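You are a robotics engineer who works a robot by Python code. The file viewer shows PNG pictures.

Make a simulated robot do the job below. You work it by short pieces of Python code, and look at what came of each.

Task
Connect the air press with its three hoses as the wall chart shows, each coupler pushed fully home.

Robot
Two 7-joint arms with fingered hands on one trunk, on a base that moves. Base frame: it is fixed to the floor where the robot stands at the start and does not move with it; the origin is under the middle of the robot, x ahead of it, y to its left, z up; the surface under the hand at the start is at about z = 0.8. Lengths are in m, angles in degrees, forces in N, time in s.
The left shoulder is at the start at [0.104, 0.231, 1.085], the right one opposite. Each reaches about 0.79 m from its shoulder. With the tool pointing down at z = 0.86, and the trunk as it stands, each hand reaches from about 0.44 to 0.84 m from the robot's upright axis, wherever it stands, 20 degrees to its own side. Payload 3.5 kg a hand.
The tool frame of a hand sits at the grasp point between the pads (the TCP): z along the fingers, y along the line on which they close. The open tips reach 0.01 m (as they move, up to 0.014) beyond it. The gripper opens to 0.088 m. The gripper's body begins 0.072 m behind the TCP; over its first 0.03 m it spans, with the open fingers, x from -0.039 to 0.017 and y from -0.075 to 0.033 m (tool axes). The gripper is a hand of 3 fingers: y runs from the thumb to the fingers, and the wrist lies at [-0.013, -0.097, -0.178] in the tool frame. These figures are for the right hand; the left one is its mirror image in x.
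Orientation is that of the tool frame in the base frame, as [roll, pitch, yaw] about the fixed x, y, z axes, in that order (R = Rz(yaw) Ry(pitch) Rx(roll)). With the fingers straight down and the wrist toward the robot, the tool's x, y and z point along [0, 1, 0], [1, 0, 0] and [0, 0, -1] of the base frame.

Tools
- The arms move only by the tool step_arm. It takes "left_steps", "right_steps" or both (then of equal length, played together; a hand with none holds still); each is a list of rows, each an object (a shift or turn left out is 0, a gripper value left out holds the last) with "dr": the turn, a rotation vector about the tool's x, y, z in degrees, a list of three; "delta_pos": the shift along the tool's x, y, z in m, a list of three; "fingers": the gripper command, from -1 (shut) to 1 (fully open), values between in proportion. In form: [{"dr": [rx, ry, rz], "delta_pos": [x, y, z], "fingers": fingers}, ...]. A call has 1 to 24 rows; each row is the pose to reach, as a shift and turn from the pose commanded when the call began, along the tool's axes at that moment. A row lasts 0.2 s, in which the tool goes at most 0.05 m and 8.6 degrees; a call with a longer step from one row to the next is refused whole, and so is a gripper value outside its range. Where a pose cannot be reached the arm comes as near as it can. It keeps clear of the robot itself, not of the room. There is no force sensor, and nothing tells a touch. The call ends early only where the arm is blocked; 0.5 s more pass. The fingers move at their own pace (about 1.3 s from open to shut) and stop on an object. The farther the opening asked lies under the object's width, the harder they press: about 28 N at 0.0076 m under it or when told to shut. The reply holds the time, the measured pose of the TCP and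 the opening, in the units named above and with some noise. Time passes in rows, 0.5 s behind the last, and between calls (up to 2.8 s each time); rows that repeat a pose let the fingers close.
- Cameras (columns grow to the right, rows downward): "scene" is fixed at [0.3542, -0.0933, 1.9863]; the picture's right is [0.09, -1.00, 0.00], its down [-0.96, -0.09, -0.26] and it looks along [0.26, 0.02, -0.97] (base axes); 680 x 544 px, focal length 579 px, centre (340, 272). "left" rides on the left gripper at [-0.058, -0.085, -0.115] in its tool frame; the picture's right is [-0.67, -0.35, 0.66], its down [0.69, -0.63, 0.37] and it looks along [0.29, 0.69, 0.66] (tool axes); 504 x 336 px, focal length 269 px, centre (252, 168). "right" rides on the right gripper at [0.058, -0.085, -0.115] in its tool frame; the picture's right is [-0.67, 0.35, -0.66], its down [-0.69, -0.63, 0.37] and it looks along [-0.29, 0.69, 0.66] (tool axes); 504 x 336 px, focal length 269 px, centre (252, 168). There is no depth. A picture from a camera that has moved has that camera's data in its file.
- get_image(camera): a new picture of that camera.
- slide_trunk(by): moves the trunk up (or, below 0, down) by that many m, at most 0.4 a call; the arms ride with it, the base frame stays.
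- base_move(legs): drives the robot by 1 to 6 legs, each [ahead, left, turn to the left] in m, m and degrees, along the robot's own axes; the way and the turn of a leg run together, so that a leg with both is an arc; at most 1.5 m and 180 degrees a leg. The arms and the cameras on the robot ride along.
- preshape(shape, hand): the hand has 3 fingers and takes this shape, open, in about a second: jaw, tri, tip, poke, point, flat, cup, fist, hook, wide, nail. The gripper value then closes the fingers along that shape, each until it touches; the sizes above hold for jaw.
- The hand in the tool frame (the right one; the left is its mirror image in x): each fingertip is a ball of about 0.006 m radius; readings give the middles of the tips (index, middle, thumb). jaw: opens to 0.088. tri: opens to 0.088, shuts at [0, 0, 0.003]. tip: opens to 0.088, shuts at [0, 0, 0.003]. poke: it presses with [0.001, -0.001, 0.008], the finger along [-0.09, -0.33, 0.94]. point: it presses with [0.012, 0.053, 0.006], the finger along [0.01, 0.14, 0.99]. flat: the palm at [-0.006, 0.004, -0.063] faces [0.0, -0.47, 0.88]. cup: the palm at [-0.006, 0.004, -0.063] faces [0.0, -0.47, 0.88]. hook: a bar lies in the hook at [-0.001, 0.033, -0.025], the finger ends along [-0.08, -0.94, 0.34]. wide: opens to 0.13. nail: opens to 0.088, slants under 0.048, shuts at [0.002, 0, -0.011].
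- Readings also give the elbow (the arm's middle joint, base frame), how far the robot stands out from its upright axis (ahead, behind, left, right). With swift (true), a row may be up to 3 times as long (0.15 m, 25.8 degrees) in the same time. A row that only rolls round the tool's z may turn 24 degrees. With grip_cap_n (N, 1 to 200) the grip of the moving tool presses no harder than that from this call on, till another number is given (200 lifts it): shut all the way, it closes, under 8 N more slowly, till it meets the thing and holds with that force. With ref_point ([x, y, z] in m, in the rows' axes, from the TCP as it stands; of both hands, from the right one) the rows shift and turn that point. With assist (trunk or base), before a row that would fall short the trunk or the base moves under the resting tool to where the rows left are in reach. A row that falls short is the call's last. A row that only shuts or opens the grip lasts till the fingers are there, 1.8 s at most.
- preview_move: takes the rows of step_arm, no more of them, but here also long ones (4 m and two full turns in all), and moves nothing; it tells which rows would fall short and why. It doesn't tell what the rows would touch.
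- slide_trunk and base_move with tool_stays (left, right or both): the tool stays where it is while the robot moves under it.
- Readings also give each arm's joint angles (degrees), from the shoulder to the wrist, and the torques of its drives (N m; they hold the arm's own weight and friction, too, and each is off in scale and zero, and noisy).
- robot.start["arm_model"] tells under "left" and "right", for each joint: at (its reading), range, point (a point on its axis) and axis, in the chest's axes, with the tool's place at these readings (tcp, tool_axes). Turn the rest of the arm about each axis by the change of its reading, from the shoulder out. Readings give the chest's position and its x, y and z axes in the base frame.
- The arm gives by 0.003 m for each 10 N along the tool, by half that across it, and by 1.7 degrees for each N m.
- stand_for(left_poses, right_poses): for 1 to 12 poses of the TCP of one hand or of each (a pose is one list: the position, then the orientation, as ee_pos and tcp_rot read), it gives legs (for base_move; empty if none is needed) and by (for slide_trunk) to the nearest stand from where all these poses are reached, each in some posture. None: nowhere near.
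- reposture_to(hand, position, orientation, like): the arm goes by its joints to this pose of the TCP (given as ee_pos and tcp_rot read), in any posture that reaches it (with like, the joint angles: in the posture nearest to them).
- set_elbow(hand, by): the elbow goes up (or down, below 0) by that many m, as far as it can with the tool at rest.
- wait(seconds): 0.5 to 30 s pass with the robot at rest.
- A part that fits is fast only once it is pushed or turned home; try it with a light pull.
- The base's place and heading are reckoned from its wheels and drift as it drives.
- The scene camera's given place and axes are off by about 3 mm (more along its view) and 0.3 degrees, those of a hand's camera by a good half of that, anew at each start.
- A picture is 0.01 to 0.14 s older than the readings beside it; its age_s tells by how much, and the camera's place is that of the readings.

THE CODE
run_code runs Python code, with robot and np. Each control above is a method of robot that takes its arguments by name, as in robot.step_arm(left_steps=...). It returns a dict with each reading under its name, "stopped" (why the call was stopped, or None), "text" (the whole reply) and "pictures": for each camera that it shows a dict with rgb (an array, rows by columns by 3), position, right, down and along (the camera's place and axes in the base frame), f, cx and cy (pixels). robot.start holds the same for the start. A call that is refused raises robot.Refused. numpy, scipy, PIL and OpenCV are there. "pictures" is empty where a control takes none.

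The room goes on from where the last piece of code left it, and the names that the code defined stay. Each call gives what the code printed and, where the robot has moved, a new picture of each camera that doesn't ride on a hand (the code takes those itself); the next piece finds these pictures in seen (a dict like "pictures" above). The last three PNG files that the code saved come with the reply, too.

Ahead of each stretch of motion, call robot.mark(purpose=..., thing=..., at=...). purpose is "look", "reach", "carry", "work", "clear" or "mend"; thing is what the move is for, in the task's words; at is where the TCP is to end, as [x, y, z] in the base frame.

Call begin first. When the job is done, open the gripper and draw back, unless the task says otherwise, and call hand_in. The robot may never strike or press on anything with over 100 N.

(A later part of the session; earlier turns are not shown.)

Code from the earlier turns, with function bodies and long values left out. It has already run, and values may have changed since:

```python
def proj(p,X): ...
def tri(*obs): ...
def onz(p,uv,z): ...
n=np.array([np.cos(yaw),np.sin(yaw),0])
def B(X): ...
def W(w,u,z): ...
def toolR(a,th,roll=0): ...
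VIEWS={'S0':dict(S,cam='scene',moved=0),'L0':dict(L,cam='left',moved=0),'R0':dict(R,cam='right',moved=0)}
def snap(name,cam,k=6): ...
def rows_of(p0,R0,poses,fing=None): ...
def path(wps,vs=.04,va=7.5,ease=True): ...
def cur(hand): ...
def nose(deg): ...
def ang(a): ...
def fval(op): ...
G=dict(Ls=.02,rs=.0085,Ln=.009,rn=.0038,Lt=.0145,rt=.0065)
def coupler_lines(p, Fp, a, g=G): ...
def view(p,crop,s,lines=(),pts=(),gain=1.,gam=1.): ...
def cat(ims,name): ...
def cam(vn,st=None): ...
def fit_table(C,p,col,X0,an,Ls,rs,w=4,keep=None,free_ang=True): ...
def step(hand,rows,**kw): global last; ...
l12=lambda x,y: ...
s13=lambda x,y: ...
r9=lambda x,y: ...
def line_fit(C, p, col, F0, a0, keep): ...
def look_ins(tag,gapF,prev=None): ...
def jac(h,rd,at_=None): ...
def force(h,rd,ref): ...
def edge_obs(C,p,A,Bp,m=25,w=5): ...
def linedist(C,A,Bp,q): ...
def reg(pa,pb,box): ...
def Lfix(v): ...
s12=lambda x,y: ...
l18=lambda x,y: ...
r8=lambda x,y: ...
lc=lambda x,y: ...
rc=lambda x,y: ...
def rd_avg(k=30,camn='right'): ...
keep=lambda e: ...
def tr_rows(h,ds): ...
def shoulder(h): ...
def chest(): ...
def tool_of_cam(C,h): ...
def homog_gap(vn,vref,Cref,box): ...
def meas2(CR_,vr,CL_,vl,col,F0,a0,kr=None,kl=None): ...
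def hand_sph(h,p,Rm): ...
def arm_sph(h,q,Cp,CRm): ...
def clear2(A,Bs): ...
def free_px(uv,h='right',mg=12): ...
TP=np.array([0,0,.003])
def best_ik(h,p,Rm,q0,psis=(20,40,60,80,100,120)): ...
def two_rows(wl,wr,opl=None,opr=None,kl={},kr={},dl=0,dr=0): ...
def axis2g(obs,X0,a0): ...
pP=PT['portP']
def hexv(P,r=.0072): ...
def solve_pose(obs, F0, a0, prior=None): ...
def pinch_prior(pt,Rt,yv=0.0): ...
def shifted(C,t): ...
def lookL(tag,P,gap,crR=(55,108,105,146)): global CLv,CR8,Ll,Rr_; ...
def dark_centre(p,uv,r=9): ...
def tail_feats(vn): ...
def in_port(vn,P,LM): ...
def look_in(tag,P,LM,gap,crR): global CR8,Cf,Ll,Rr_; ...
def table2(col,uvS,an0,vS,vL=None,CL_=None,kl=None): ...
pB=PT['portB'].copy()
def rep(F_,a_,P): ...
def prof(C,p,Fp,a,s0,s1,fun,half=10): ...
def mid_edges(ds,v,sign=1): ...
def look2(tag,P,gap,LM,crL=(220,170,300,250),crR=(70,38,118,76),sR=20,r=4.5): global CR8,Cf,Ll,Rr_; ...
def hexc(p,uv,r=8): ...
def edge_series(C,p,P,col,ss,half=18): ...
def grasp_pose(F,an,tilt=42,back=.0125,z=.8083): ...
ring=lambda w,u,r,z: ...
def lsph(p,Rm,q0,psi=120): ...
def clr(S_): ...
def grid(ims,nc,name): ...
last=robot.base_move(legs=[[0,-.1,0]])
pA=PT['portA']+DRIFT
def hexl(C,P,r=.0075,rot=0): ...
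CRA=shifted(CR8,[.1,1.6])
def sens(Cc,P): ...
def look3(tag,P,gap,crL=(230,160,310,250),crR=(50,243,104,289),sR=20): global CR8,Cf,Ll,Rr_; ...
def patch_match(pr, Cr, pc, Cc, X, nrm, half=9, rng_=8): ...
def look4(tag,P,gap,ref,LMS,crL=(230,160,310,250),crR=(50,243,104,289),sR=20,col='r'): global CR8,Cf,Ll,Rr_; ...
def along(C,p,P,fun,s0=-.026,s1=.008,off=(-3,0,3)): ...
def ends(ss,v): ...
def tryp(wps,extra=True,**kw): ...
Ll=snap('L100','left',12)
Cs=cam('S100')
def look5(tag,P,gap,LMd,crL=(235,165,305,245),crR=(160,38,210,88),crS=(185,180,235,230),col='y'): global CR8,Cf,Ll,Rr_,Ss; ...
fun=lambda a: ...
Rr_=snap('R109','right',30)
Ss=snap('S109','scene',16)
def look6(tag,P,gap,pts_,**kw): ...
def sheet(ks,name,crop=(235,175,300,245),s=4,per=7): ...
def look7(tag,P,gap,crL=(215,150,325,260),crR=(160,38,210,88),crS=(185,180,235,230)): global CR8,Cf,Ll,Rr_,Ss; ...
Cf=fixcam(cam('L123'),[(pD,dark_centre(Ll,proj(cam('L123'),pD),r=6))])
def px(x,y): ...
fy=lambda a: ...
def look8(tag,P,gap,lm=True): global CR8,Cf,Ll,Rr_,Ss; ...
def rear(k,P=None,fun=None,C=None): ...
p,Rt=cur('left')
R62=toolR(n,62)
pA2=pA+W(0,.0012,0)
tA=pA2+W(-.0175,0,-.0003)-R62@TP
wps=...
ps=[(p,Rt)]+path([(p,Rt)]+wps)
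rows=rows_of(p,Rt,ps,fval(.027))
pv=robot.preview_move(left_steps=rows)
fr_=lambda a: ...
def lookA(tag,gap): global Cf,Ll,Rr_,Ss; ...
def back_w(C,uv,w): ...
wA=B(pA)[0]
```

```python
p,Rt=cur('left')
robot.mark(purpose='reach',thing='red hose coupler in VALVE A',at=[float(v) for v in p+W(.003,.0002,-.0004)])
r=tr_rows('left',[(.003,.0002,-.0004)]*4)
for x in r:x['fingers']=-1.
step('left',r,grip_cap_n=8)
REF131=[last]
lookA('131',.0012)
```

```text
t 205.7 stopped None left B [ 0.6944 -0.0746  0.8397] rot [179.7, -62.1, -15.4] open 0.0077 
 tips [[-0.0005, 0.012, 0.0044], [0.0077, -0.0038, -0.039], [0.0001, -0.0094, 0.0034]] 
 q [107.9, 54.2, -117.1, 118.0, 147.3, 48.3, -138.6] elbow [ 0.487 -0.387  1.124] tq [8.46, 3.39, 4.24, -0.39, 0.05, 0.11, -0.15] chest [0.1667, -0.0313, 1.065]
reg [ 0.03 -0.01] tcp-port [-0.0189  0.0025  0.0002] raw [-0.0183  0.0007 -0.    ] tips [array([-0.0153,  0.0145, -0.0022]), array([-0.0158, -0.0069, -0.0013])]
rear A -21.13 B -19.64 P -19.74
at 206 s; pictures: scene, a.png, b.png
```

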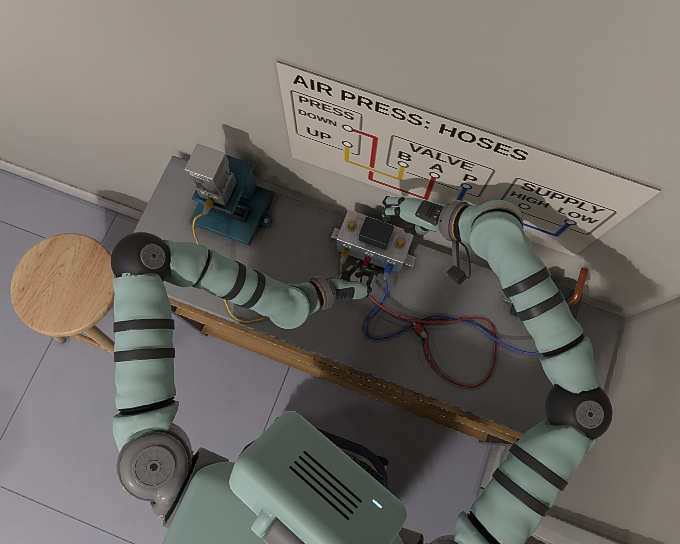

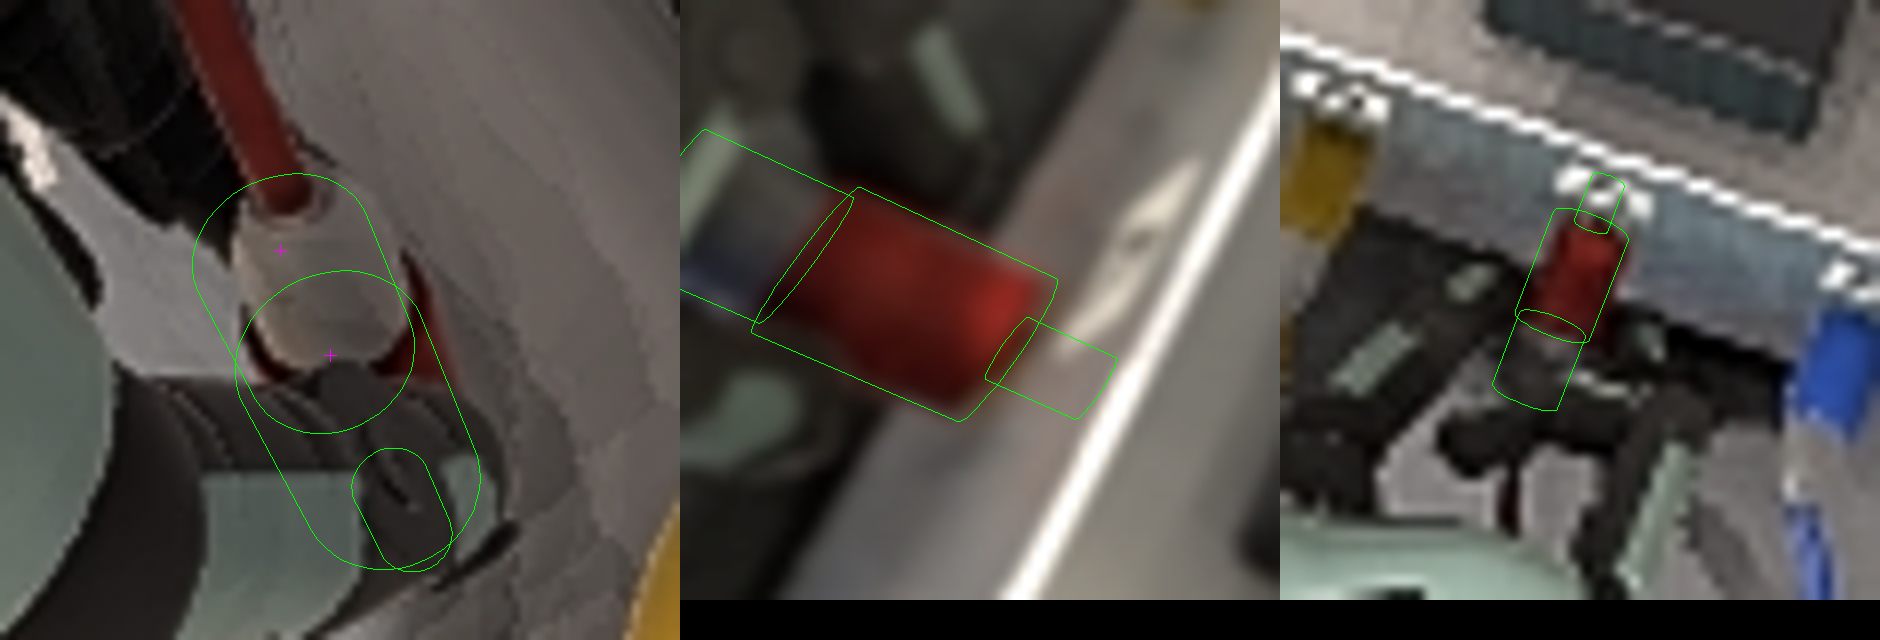

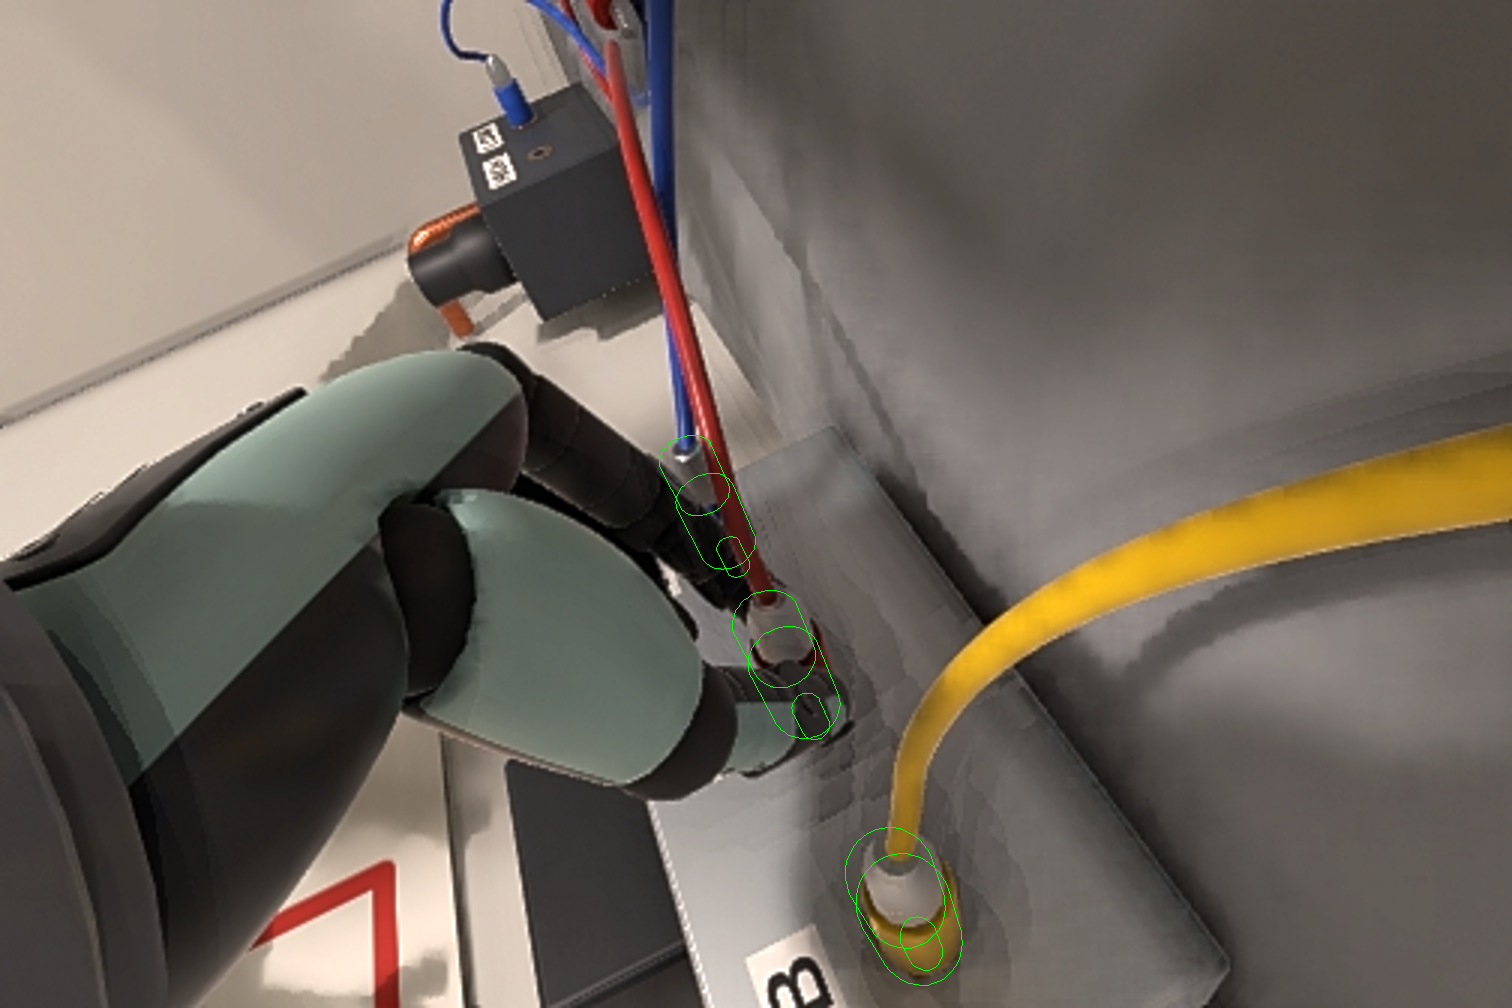

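```python
p,Rt=cur('left')
robot.mark(purpose='work',thing='red hose coupler into VALVE A',at=[float(v) for v in p+W(.004,0,.0008)])
step('left',tr_rows('left',[(.002,0,.0004),(.0045,0,.0007),(.007,0,.0009),(.009,0,.001)]),grip_cap_n=16)
lookA('132',.0);print(force('left',last,REF131))
```

```text
t 206.8 stopped None left B [ 0.6975 -0.0742  0.8417] rot [179.6, -62.1, -15.6] open 0.008 
 tips [[-0.0001, 0.011, 0.0035], [0.0082, -0.0032, -0.0481], [-0.0024, -0.0091, 0.0019]] 
 q [108.0, 54.0, -117.0, 116.8, 147.7, 46.5, -137.7] elbow [ 0.486 -0.387  1.125] tq [10.8, 6.26, 4.84, -3.15, -0.07, 1.18, -0.49] chest [0.165, -0.0305, 1.0641]
reg [0.59 0.38] tcp-port [-0.0157  0.0019  0.0022] raw [-0.0153  0.0011  0.002 ] tips [array([-0.0127,  0.0129,  0.0005]), array([-0.0151, -0.0072, -0.0009])]
rear A -20.38 B -19.62 P -19.77
[ 4.3 -3.8  4.1]
at 207 s; pictures: scene, a.png, b.png
```

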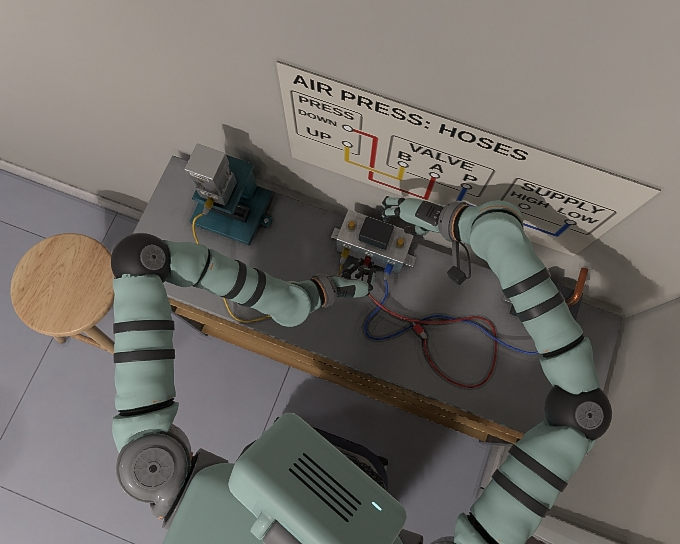

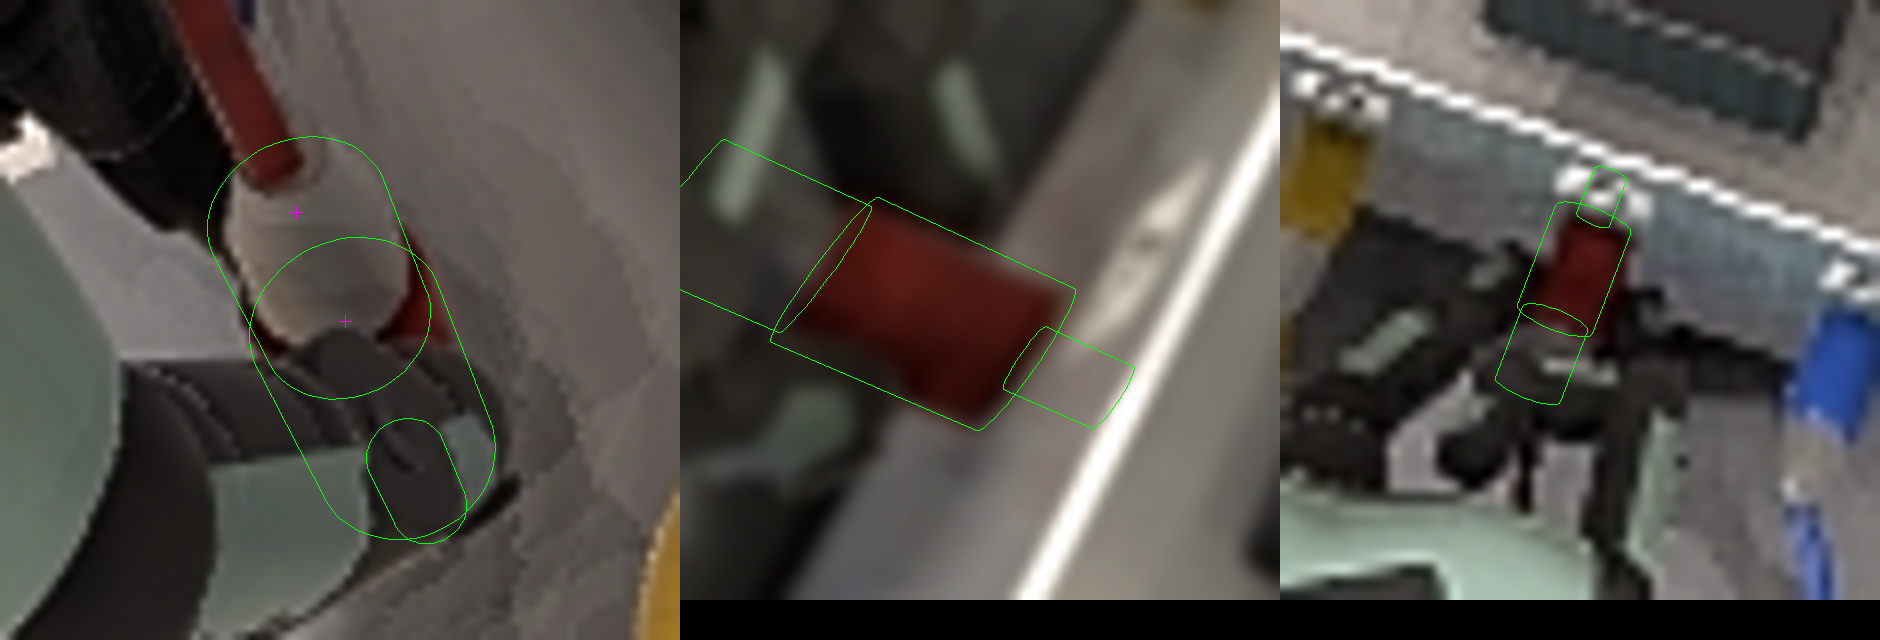

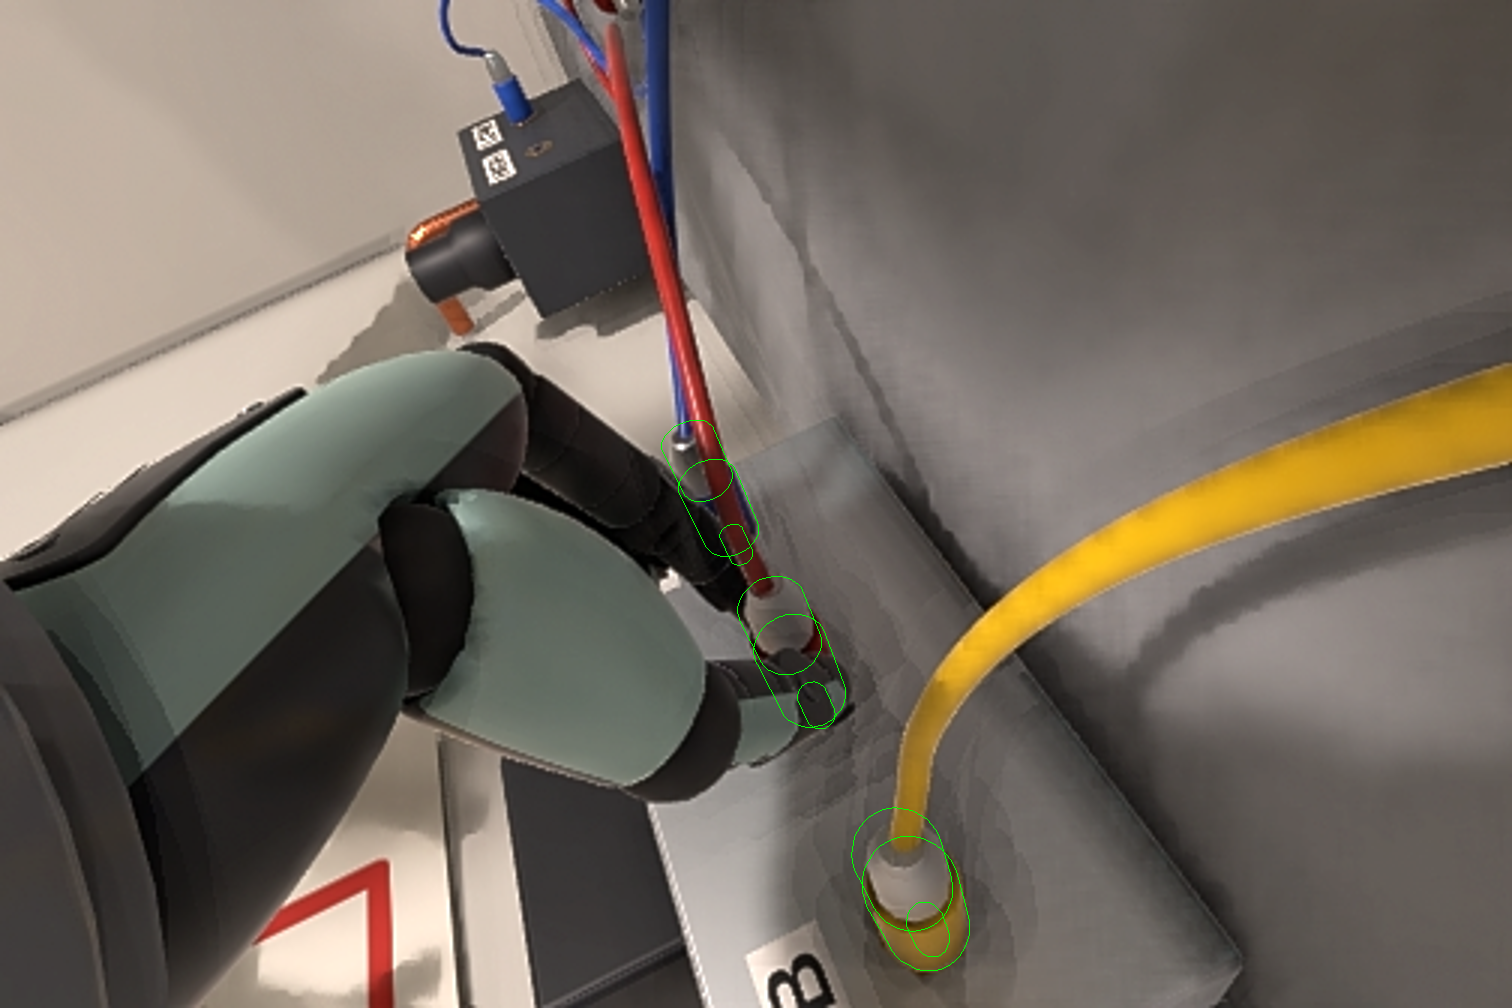

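```python
step('left',tr_rows('left',[(.002,0,0),(.0045,0,0),(.007,0,0)]),grip_cap_n=18)
lookA('133',.0);print(force('left',last,REF131))
def depthR(k):
    t=reg(VIEWS['R91'],VIEWS[k],(100,270,180,330));C_=shifted(CRA,t);out=[]
    for P,f in((pB,fy),(pA,fr_),(pP,lambda a:a[...,2]-a[...,0])):
        ss,v=along(C_,VIEWS[k],P,f,s0=-.03,off=(-2,0,2));hi=np.median(v[(ss>-17)&(ss<-14)]);lo=np.median(v[ss<-26]);i=np.argmax(v>(hi+lo)/2)
        hf=np.median(v[(ss>-8)&(ss<-5)]);l1=np.median(v[ss>4]);j=len(v)-1-np.argmax(v[::-1]>(hf+l1)/2)
        out.append((round(float(ss[i]),1),round(float(ss[j]),1)))
    return out
for k in ('R129','R130','R131','R132','R133'):print(k,depthR(k))
```

```text
t 207.9 stopped None left B [ 0.7019 -0.0751  0.8427] rot [179.5, -61.9, -15.6] open 0.0088 
 tips [[-0.001, 0.0107, 0.0035], [0.0071, -0.0022, -0.0483], [-0.0024, -0.0091, 0.0019]] 
 q [108.1, 53.9, -116.8, 115.7, 148.0, 45.1, -136.9] elbow [ 0.491 -0.384  1.124] tq [10.54, 6.28, 5.41, -5.69, -0.12, 1.79, -0.67] chest [0.1627, -0.031, 1.0646]
reg [1.01 1.06] tcp-port [-0.0121  0.0025  0.0033] raw [-0.0109  0.0002  0.003 ] tips [array([-0.0096,  0.0132,  0.0008]), array([-0.0115, -0.0066,  0.0002])]
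rear A -19.59 B -19.6 P -19.82
[13.  -1.3  1.6]
R129 [(-20.4, -0.6), (-22.0, -1.6), (-20.0, -0.2)]
R130 [(-19.4, -1.0), (-21.0, -0.8), (-19.8, -0.0)]
R131 [(-19.4, -1.2), (-21.0, -0.4), (-19.8, -0.0)]
R132 [(-19.4, -1.4), (-19.4, -0.2), (-19.6, 0.4)]
R133 [(-19.2, -1.0), (-19.0, -0.8), (-19.4, 0.6)]
at 208 s; pictures: scene, a.png, b.png
```

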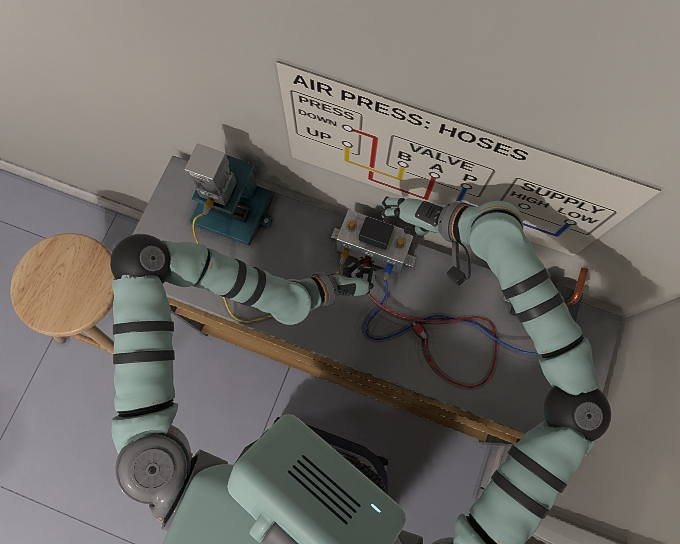

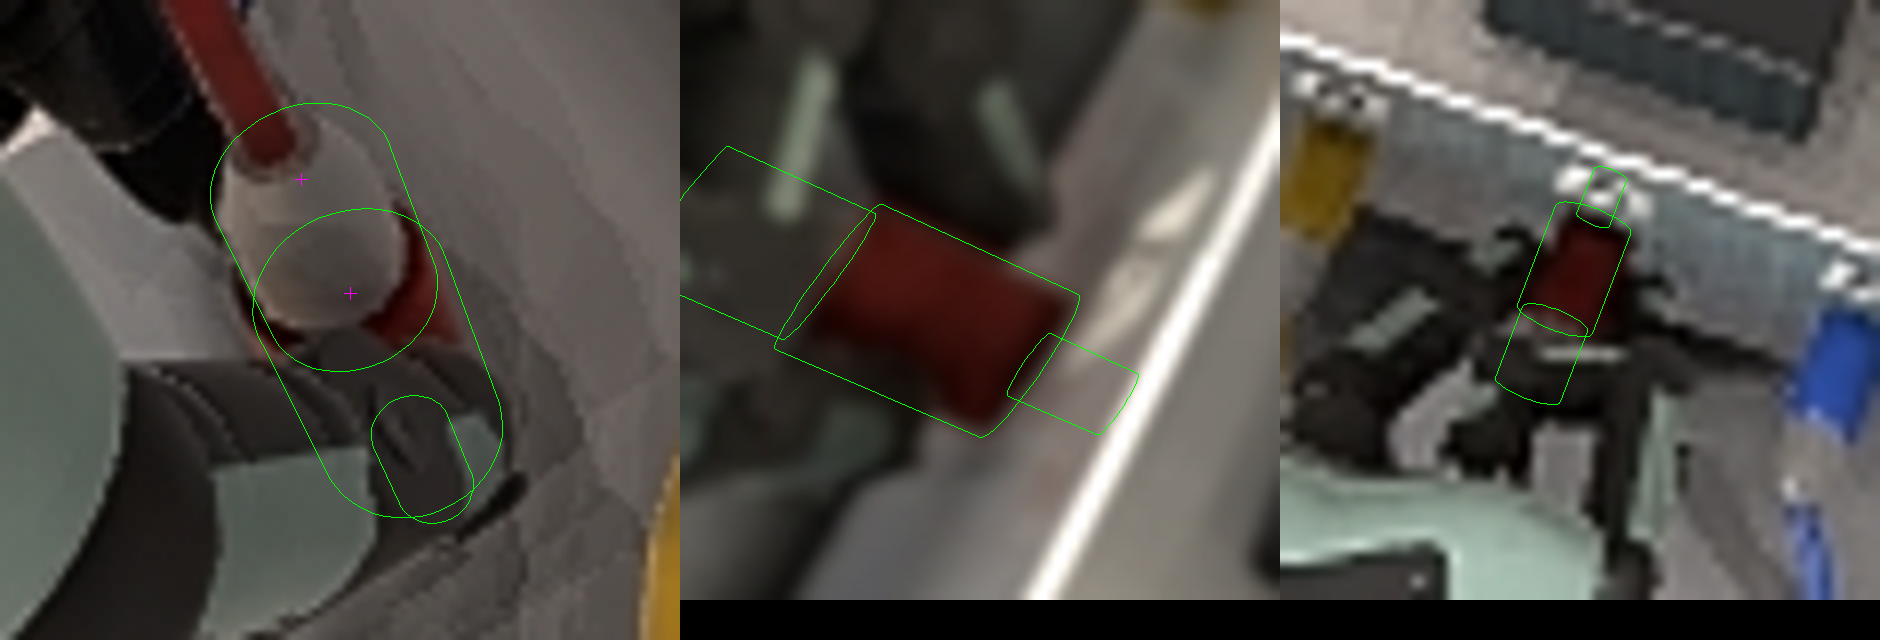

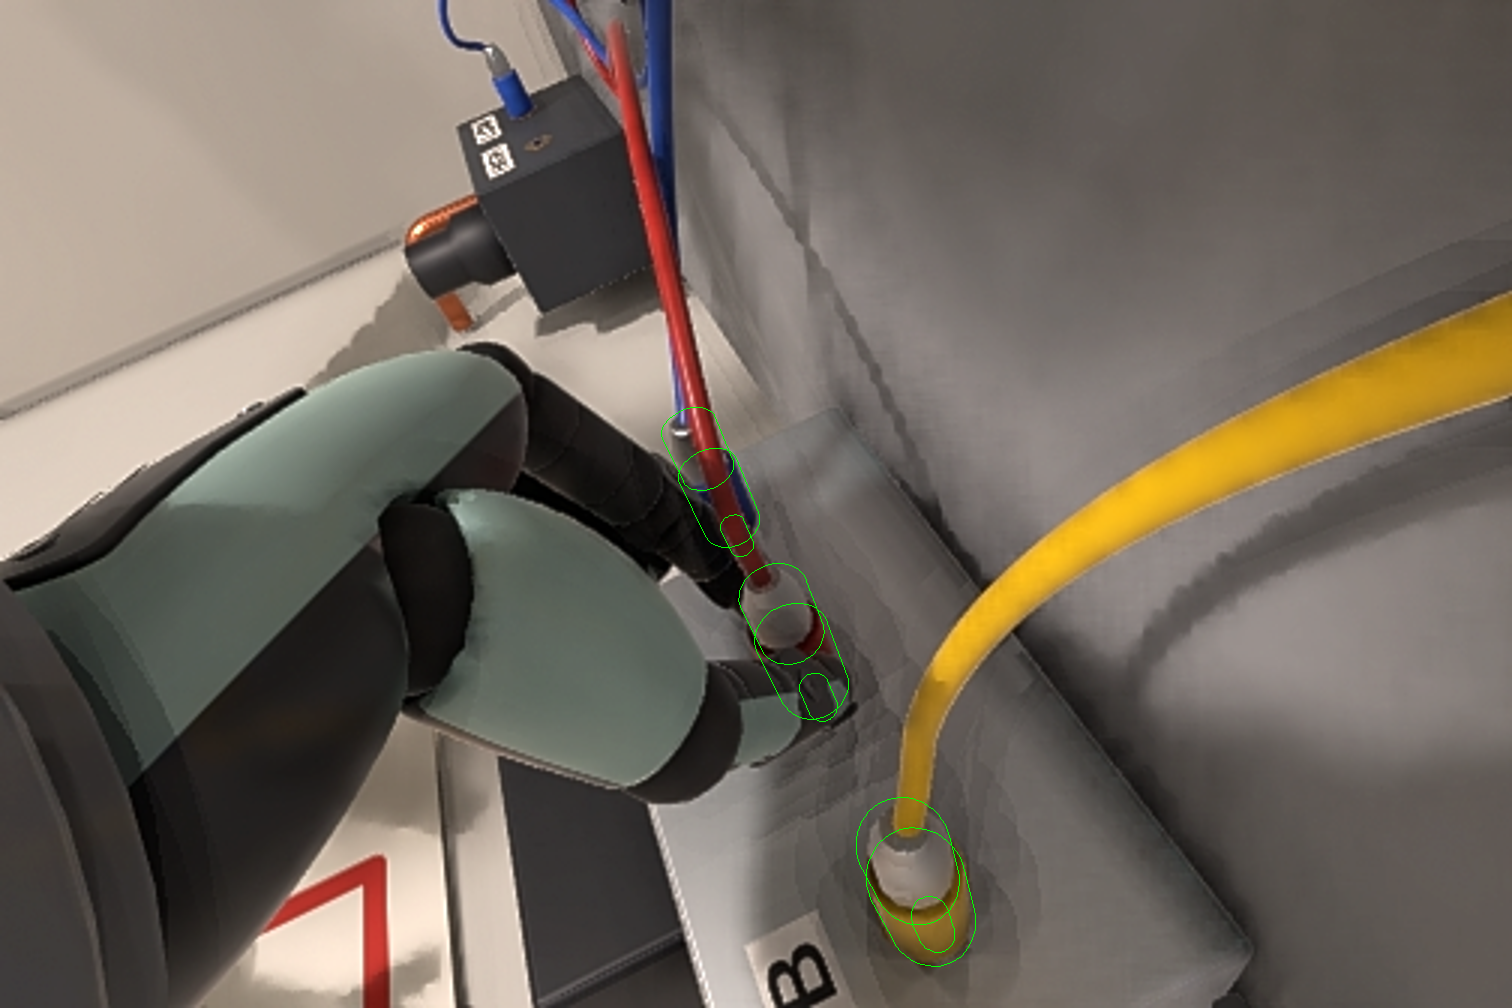

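```python
step('left',tr_rows('left',[(.0015,0,0),(.003,0,0)]))
lookA('134',.0);print(force('left',last,REF131),depthR('R134'))
p,Rt=cur('left')
robot.mark(purpose='work',thing='light pull on the red coupler in VALVE A',at=[float(v) for v in p+W(-.006,0,-.002)])
step('left',tr_rows('left',[(-.004,0,-.0004),(-.008,0,-.0008),(-.010,0,-.001)]))
step('left',tr_rows('left',[(-.002,0,0),(-.004,0,0),(-.006,0,0),(-.007,0,0)]),grip_cap_n=4)
lookA('135',.0);print(force('left',last,REF131),depthR('R135'))
```

```text
t 208.7 stopped None left B [ 0.7043 -0.0734  0.8418] rot [179.5, -61.9, -15.6] open 0.0088 
 tips [[-0.001, 0.0107, 0.0035], [0.0071, -0.0022, -0.0483], [-0.0024, -0.0091, 0.0019]] 
 q [108.0, 53.8, -116.7, 115.0, 148.0, 44.5, -136.5] elbow [ 0.487 -0.381  1.122] tq [10.66, 6.16, 5.39, -6.09, -0.08, 1.59, -0.51] chest [0.1626, -0.0309, 1.0646]
reg [0.9  0.88] tcp-port [-0.0082  0.0014  0.0026] raw [-0.0084  0.0019  0.0021] tips [array([-0.0056,  0.0122,  0.0001]), array([-0.0076, -0.0076, -0.0004])]
rear A -19.0 B -19.59 P -19.77
[14.6  0.6 -0.4] [(-19.2, -1.2), (-17.8, -0.8), (-19.4, 0.6)]
t 209.4 stopped None left B [ 0.7024 -0.0734  0.8418] rot [179.5, -62.1, -15.4] open 0.0079 
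 tips [[-0.0006, 0.011, 0.0042], [0.0071, -0.0022, -0.0483], [-0.001, -0.009, 0.0018]] 
 q [108.0, 53.9, -116.9, 116.2, 147.5, 46.4, -137.3] elbow [ 0.491 -0.385  1.125] tq [8.06, 4.27, 3.27, -0.85, 0.21, 0.29, -0.19] chest [0.1657, -0.0316, 1.0659]
t 210.7 stopped None left B [ 0.6983 -0.0749  0.8393] rot [179.5, -62.0, -15.2] open 0.008 
 tips [[0.0006, 0.0127, 0.0039], [0.0074, -0.0021, -0.0481], [-0.0012, -0.01, 0.0031]] 
 q [108.1, 53.8, -117.3, 117.3, 147.2, 48.0, -138.1] elbow [ 0.491 -0.385  1.125] tq [8.34, 2.8, 3.44, 0.8, 0.04, -0.14, -0.12] chest [0.1677, -0.0305, 1.0666]
reg [-0.12 -0.2 ] tcp-port [-0.0152  0.0007 -0.0002] raw [-0.0145  0.0004 -0.0004] tips [array([-0.0115,  0.0134, -0.0015]), array([-0.0131, -0.0093, -0.0028])]
rear A -19.43 B -19.56 P -19.79
[-3.5 -0.8  0.5] [(-19.4, -0.6), (-19.4, 0.8), (-20.0, -0.0)]
at 211 s; pictures: scene, a.png, b.png
```

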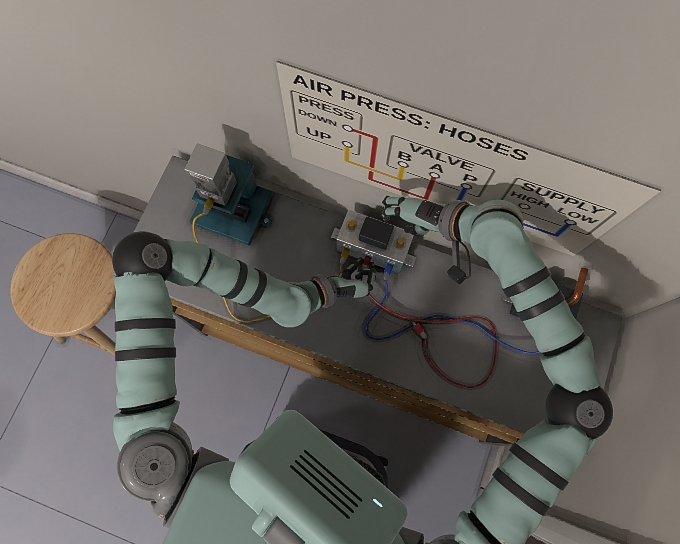

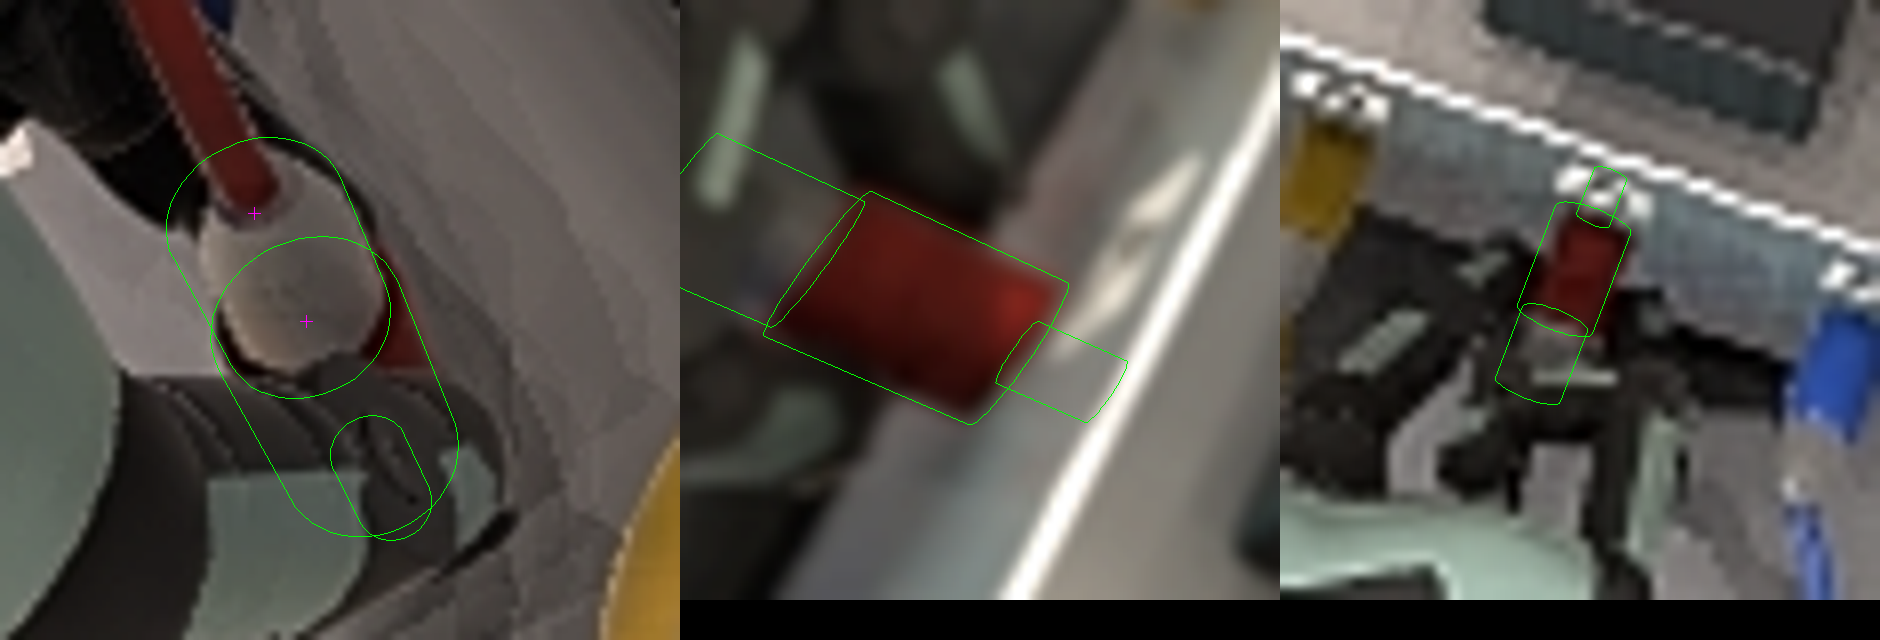

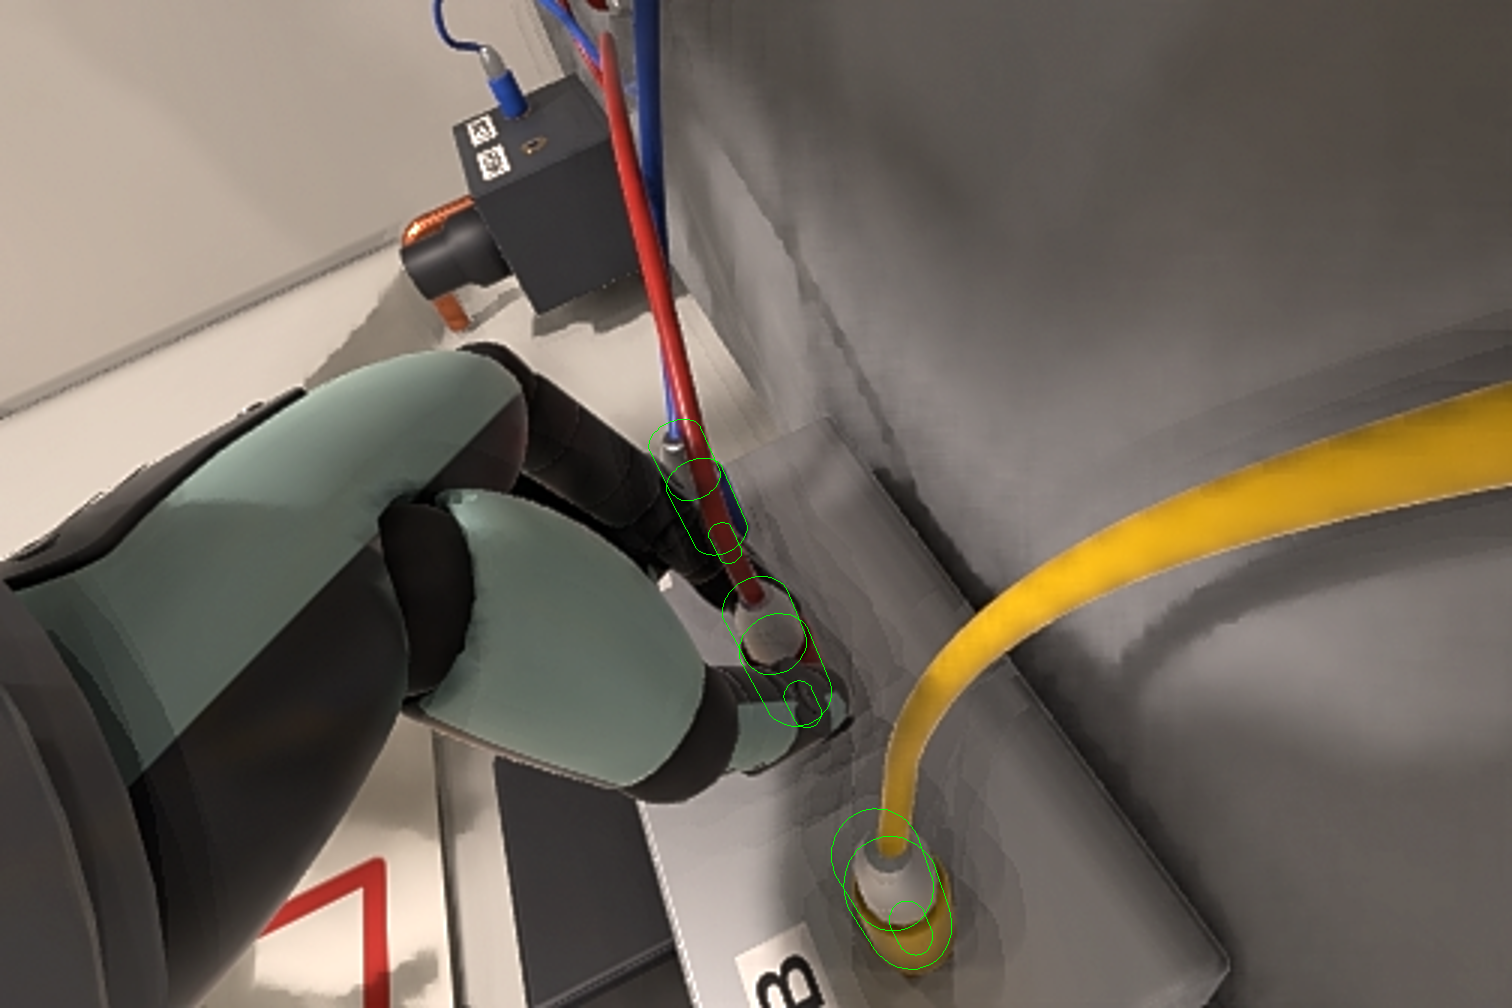

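```python
view(VIEWS['L130'],(170,0,250,50),14,gain=2).save('a.png')
s=snap('S135b','scene',30)
view(s,(395,305,450,360),20,gain=2).save('b.png')
print(proj(CRA,W(.627,.063,.808)))
```

```text
[-294.5384  496.8288]
at 211 s; pictures: a.png, b.png
```

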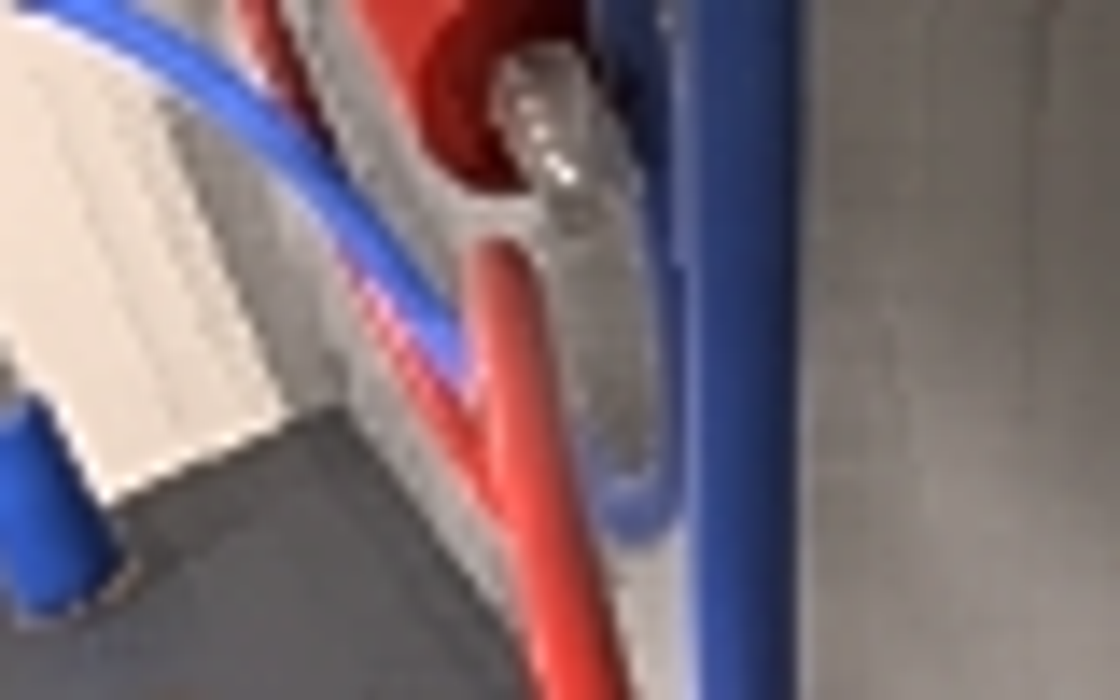

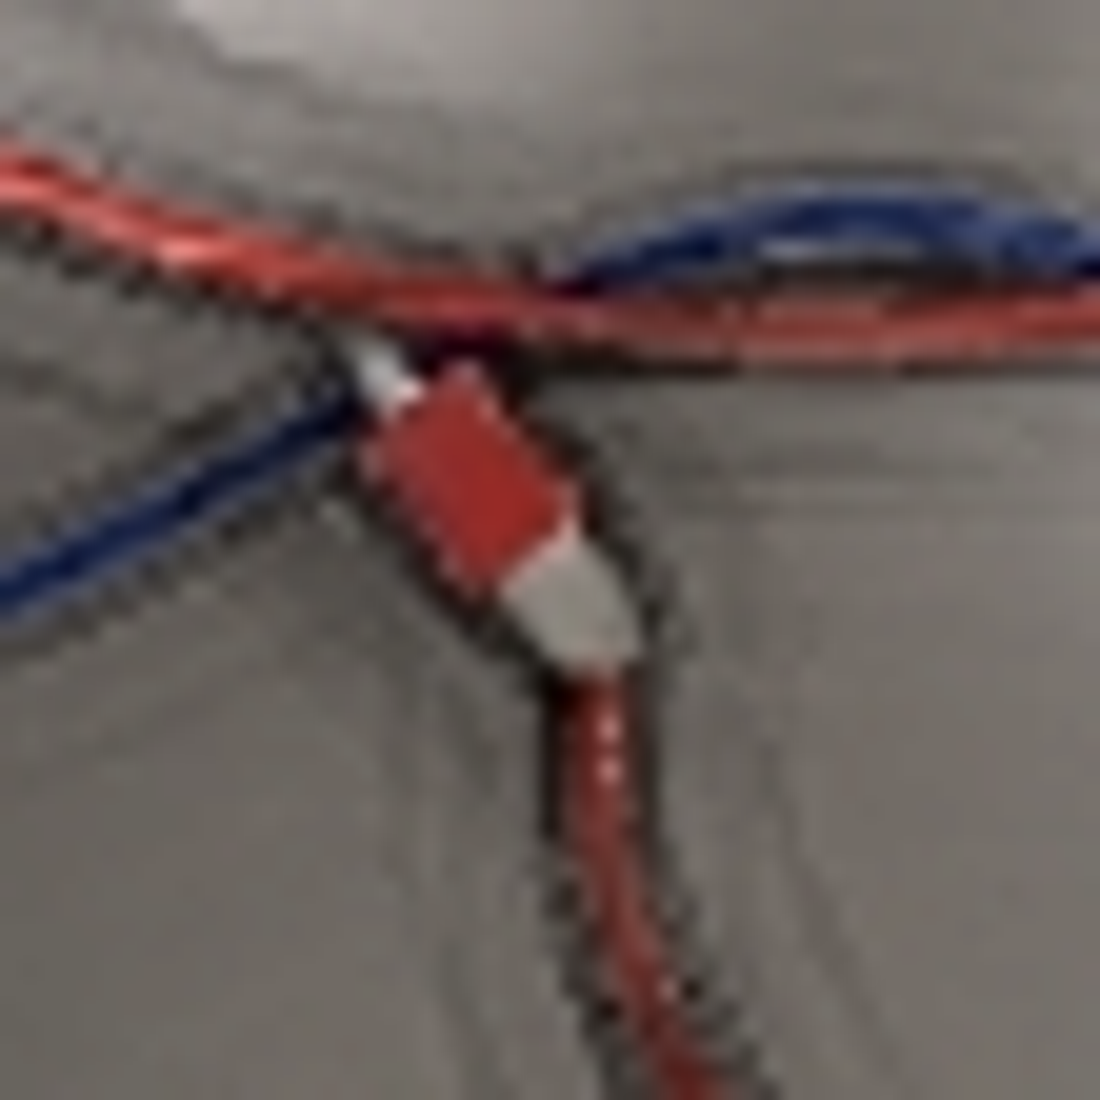

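```python
sp=lambda x,y:np.array([395+x/20,305+y/20])
C130=cam('L130')
Ff=onz(Cs,sp(412,405),.8095);Fr=onz(Cs,sp(530,553),.8087)
print(B(Ff).round(4),B(Fr).round(4),np.linalg.norm(Ff-Fr),ang(Ff-Fr))
X,res=tri((Cs,sp(412,405)),(C130,np.array([170+518/14,85/14])));print(B(X).round(4),res)
Xn,res=tri((Cs,sp(360,345)),(C130,np.array([170+572/14,205/14])));print(B(Xn).round(4),res)
F2,an2,e,rs_=fit_table(Cs,s,'r',Ff*[1,1,0]+[0,0,.809],ang(Ff-Fr),G['Ls'],G['rs']);print(B(F2).round(4),an2,rs_)
view(s,(395,305,450,360),16,coupler_lines(Cs,F2,nose(an2)),gain=2).save('b.png')
p,Rt=cur('left')
for tilt in (40,):
    g,Rg=grasp_pose(F2,an2,tilt,.015,.8085)
    wps=[(p+W(-.008,0,.03),toolR(n,58)),(W(.65,-.02,.895),toolR(nose(an2*.4),50)),(g+W(0,-.003,.05),toolR(nose(an2*.95),41)),(g+W(0,0,.022),Rg)]
    ps=[(p,Rt)]+path([(p,Rt)]+wps)
    pv=robot.preview_move(left_steps=rows_of(p,Rt,ps+[(g,Rg)]));print(len(ps),pv['text'][:600])
```

```text
[0.6176 0.0658 0.8095] [0.6075 0.0822 0.8087] 0.019260199204080244 58.48198155211751
[0.6185 0.0659 0.8071] [array([ 0. , -0.2]), array([-0.2, -0.7])]
[0.6226 0.0587 0.8076] [array([ 0. , -0.3]), array([-0.2, -1. ])]
[0.6169 0.0653 0.809 ] 62.77406684614209 0.19616401216387547
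12 left hand would fall short: row 5, 6, 7, 8, 9, 10, 11, 12, 13 (row 5: joint 3, 5 at its end (1 is at the shoulder); short by 0.016 m and 5.0 degrees; another posture of the arm reaches the last pose; with assist the robot looks for a place from which the rows are in reach)
left fingertips at the last pose, as now bent (base frame): [[0.572, -0.247, 0.806], [0.543, -0.258, 0.85], [0.555, -0.233, 0.806]]
at 211 s; pictures: scene, b.png
```

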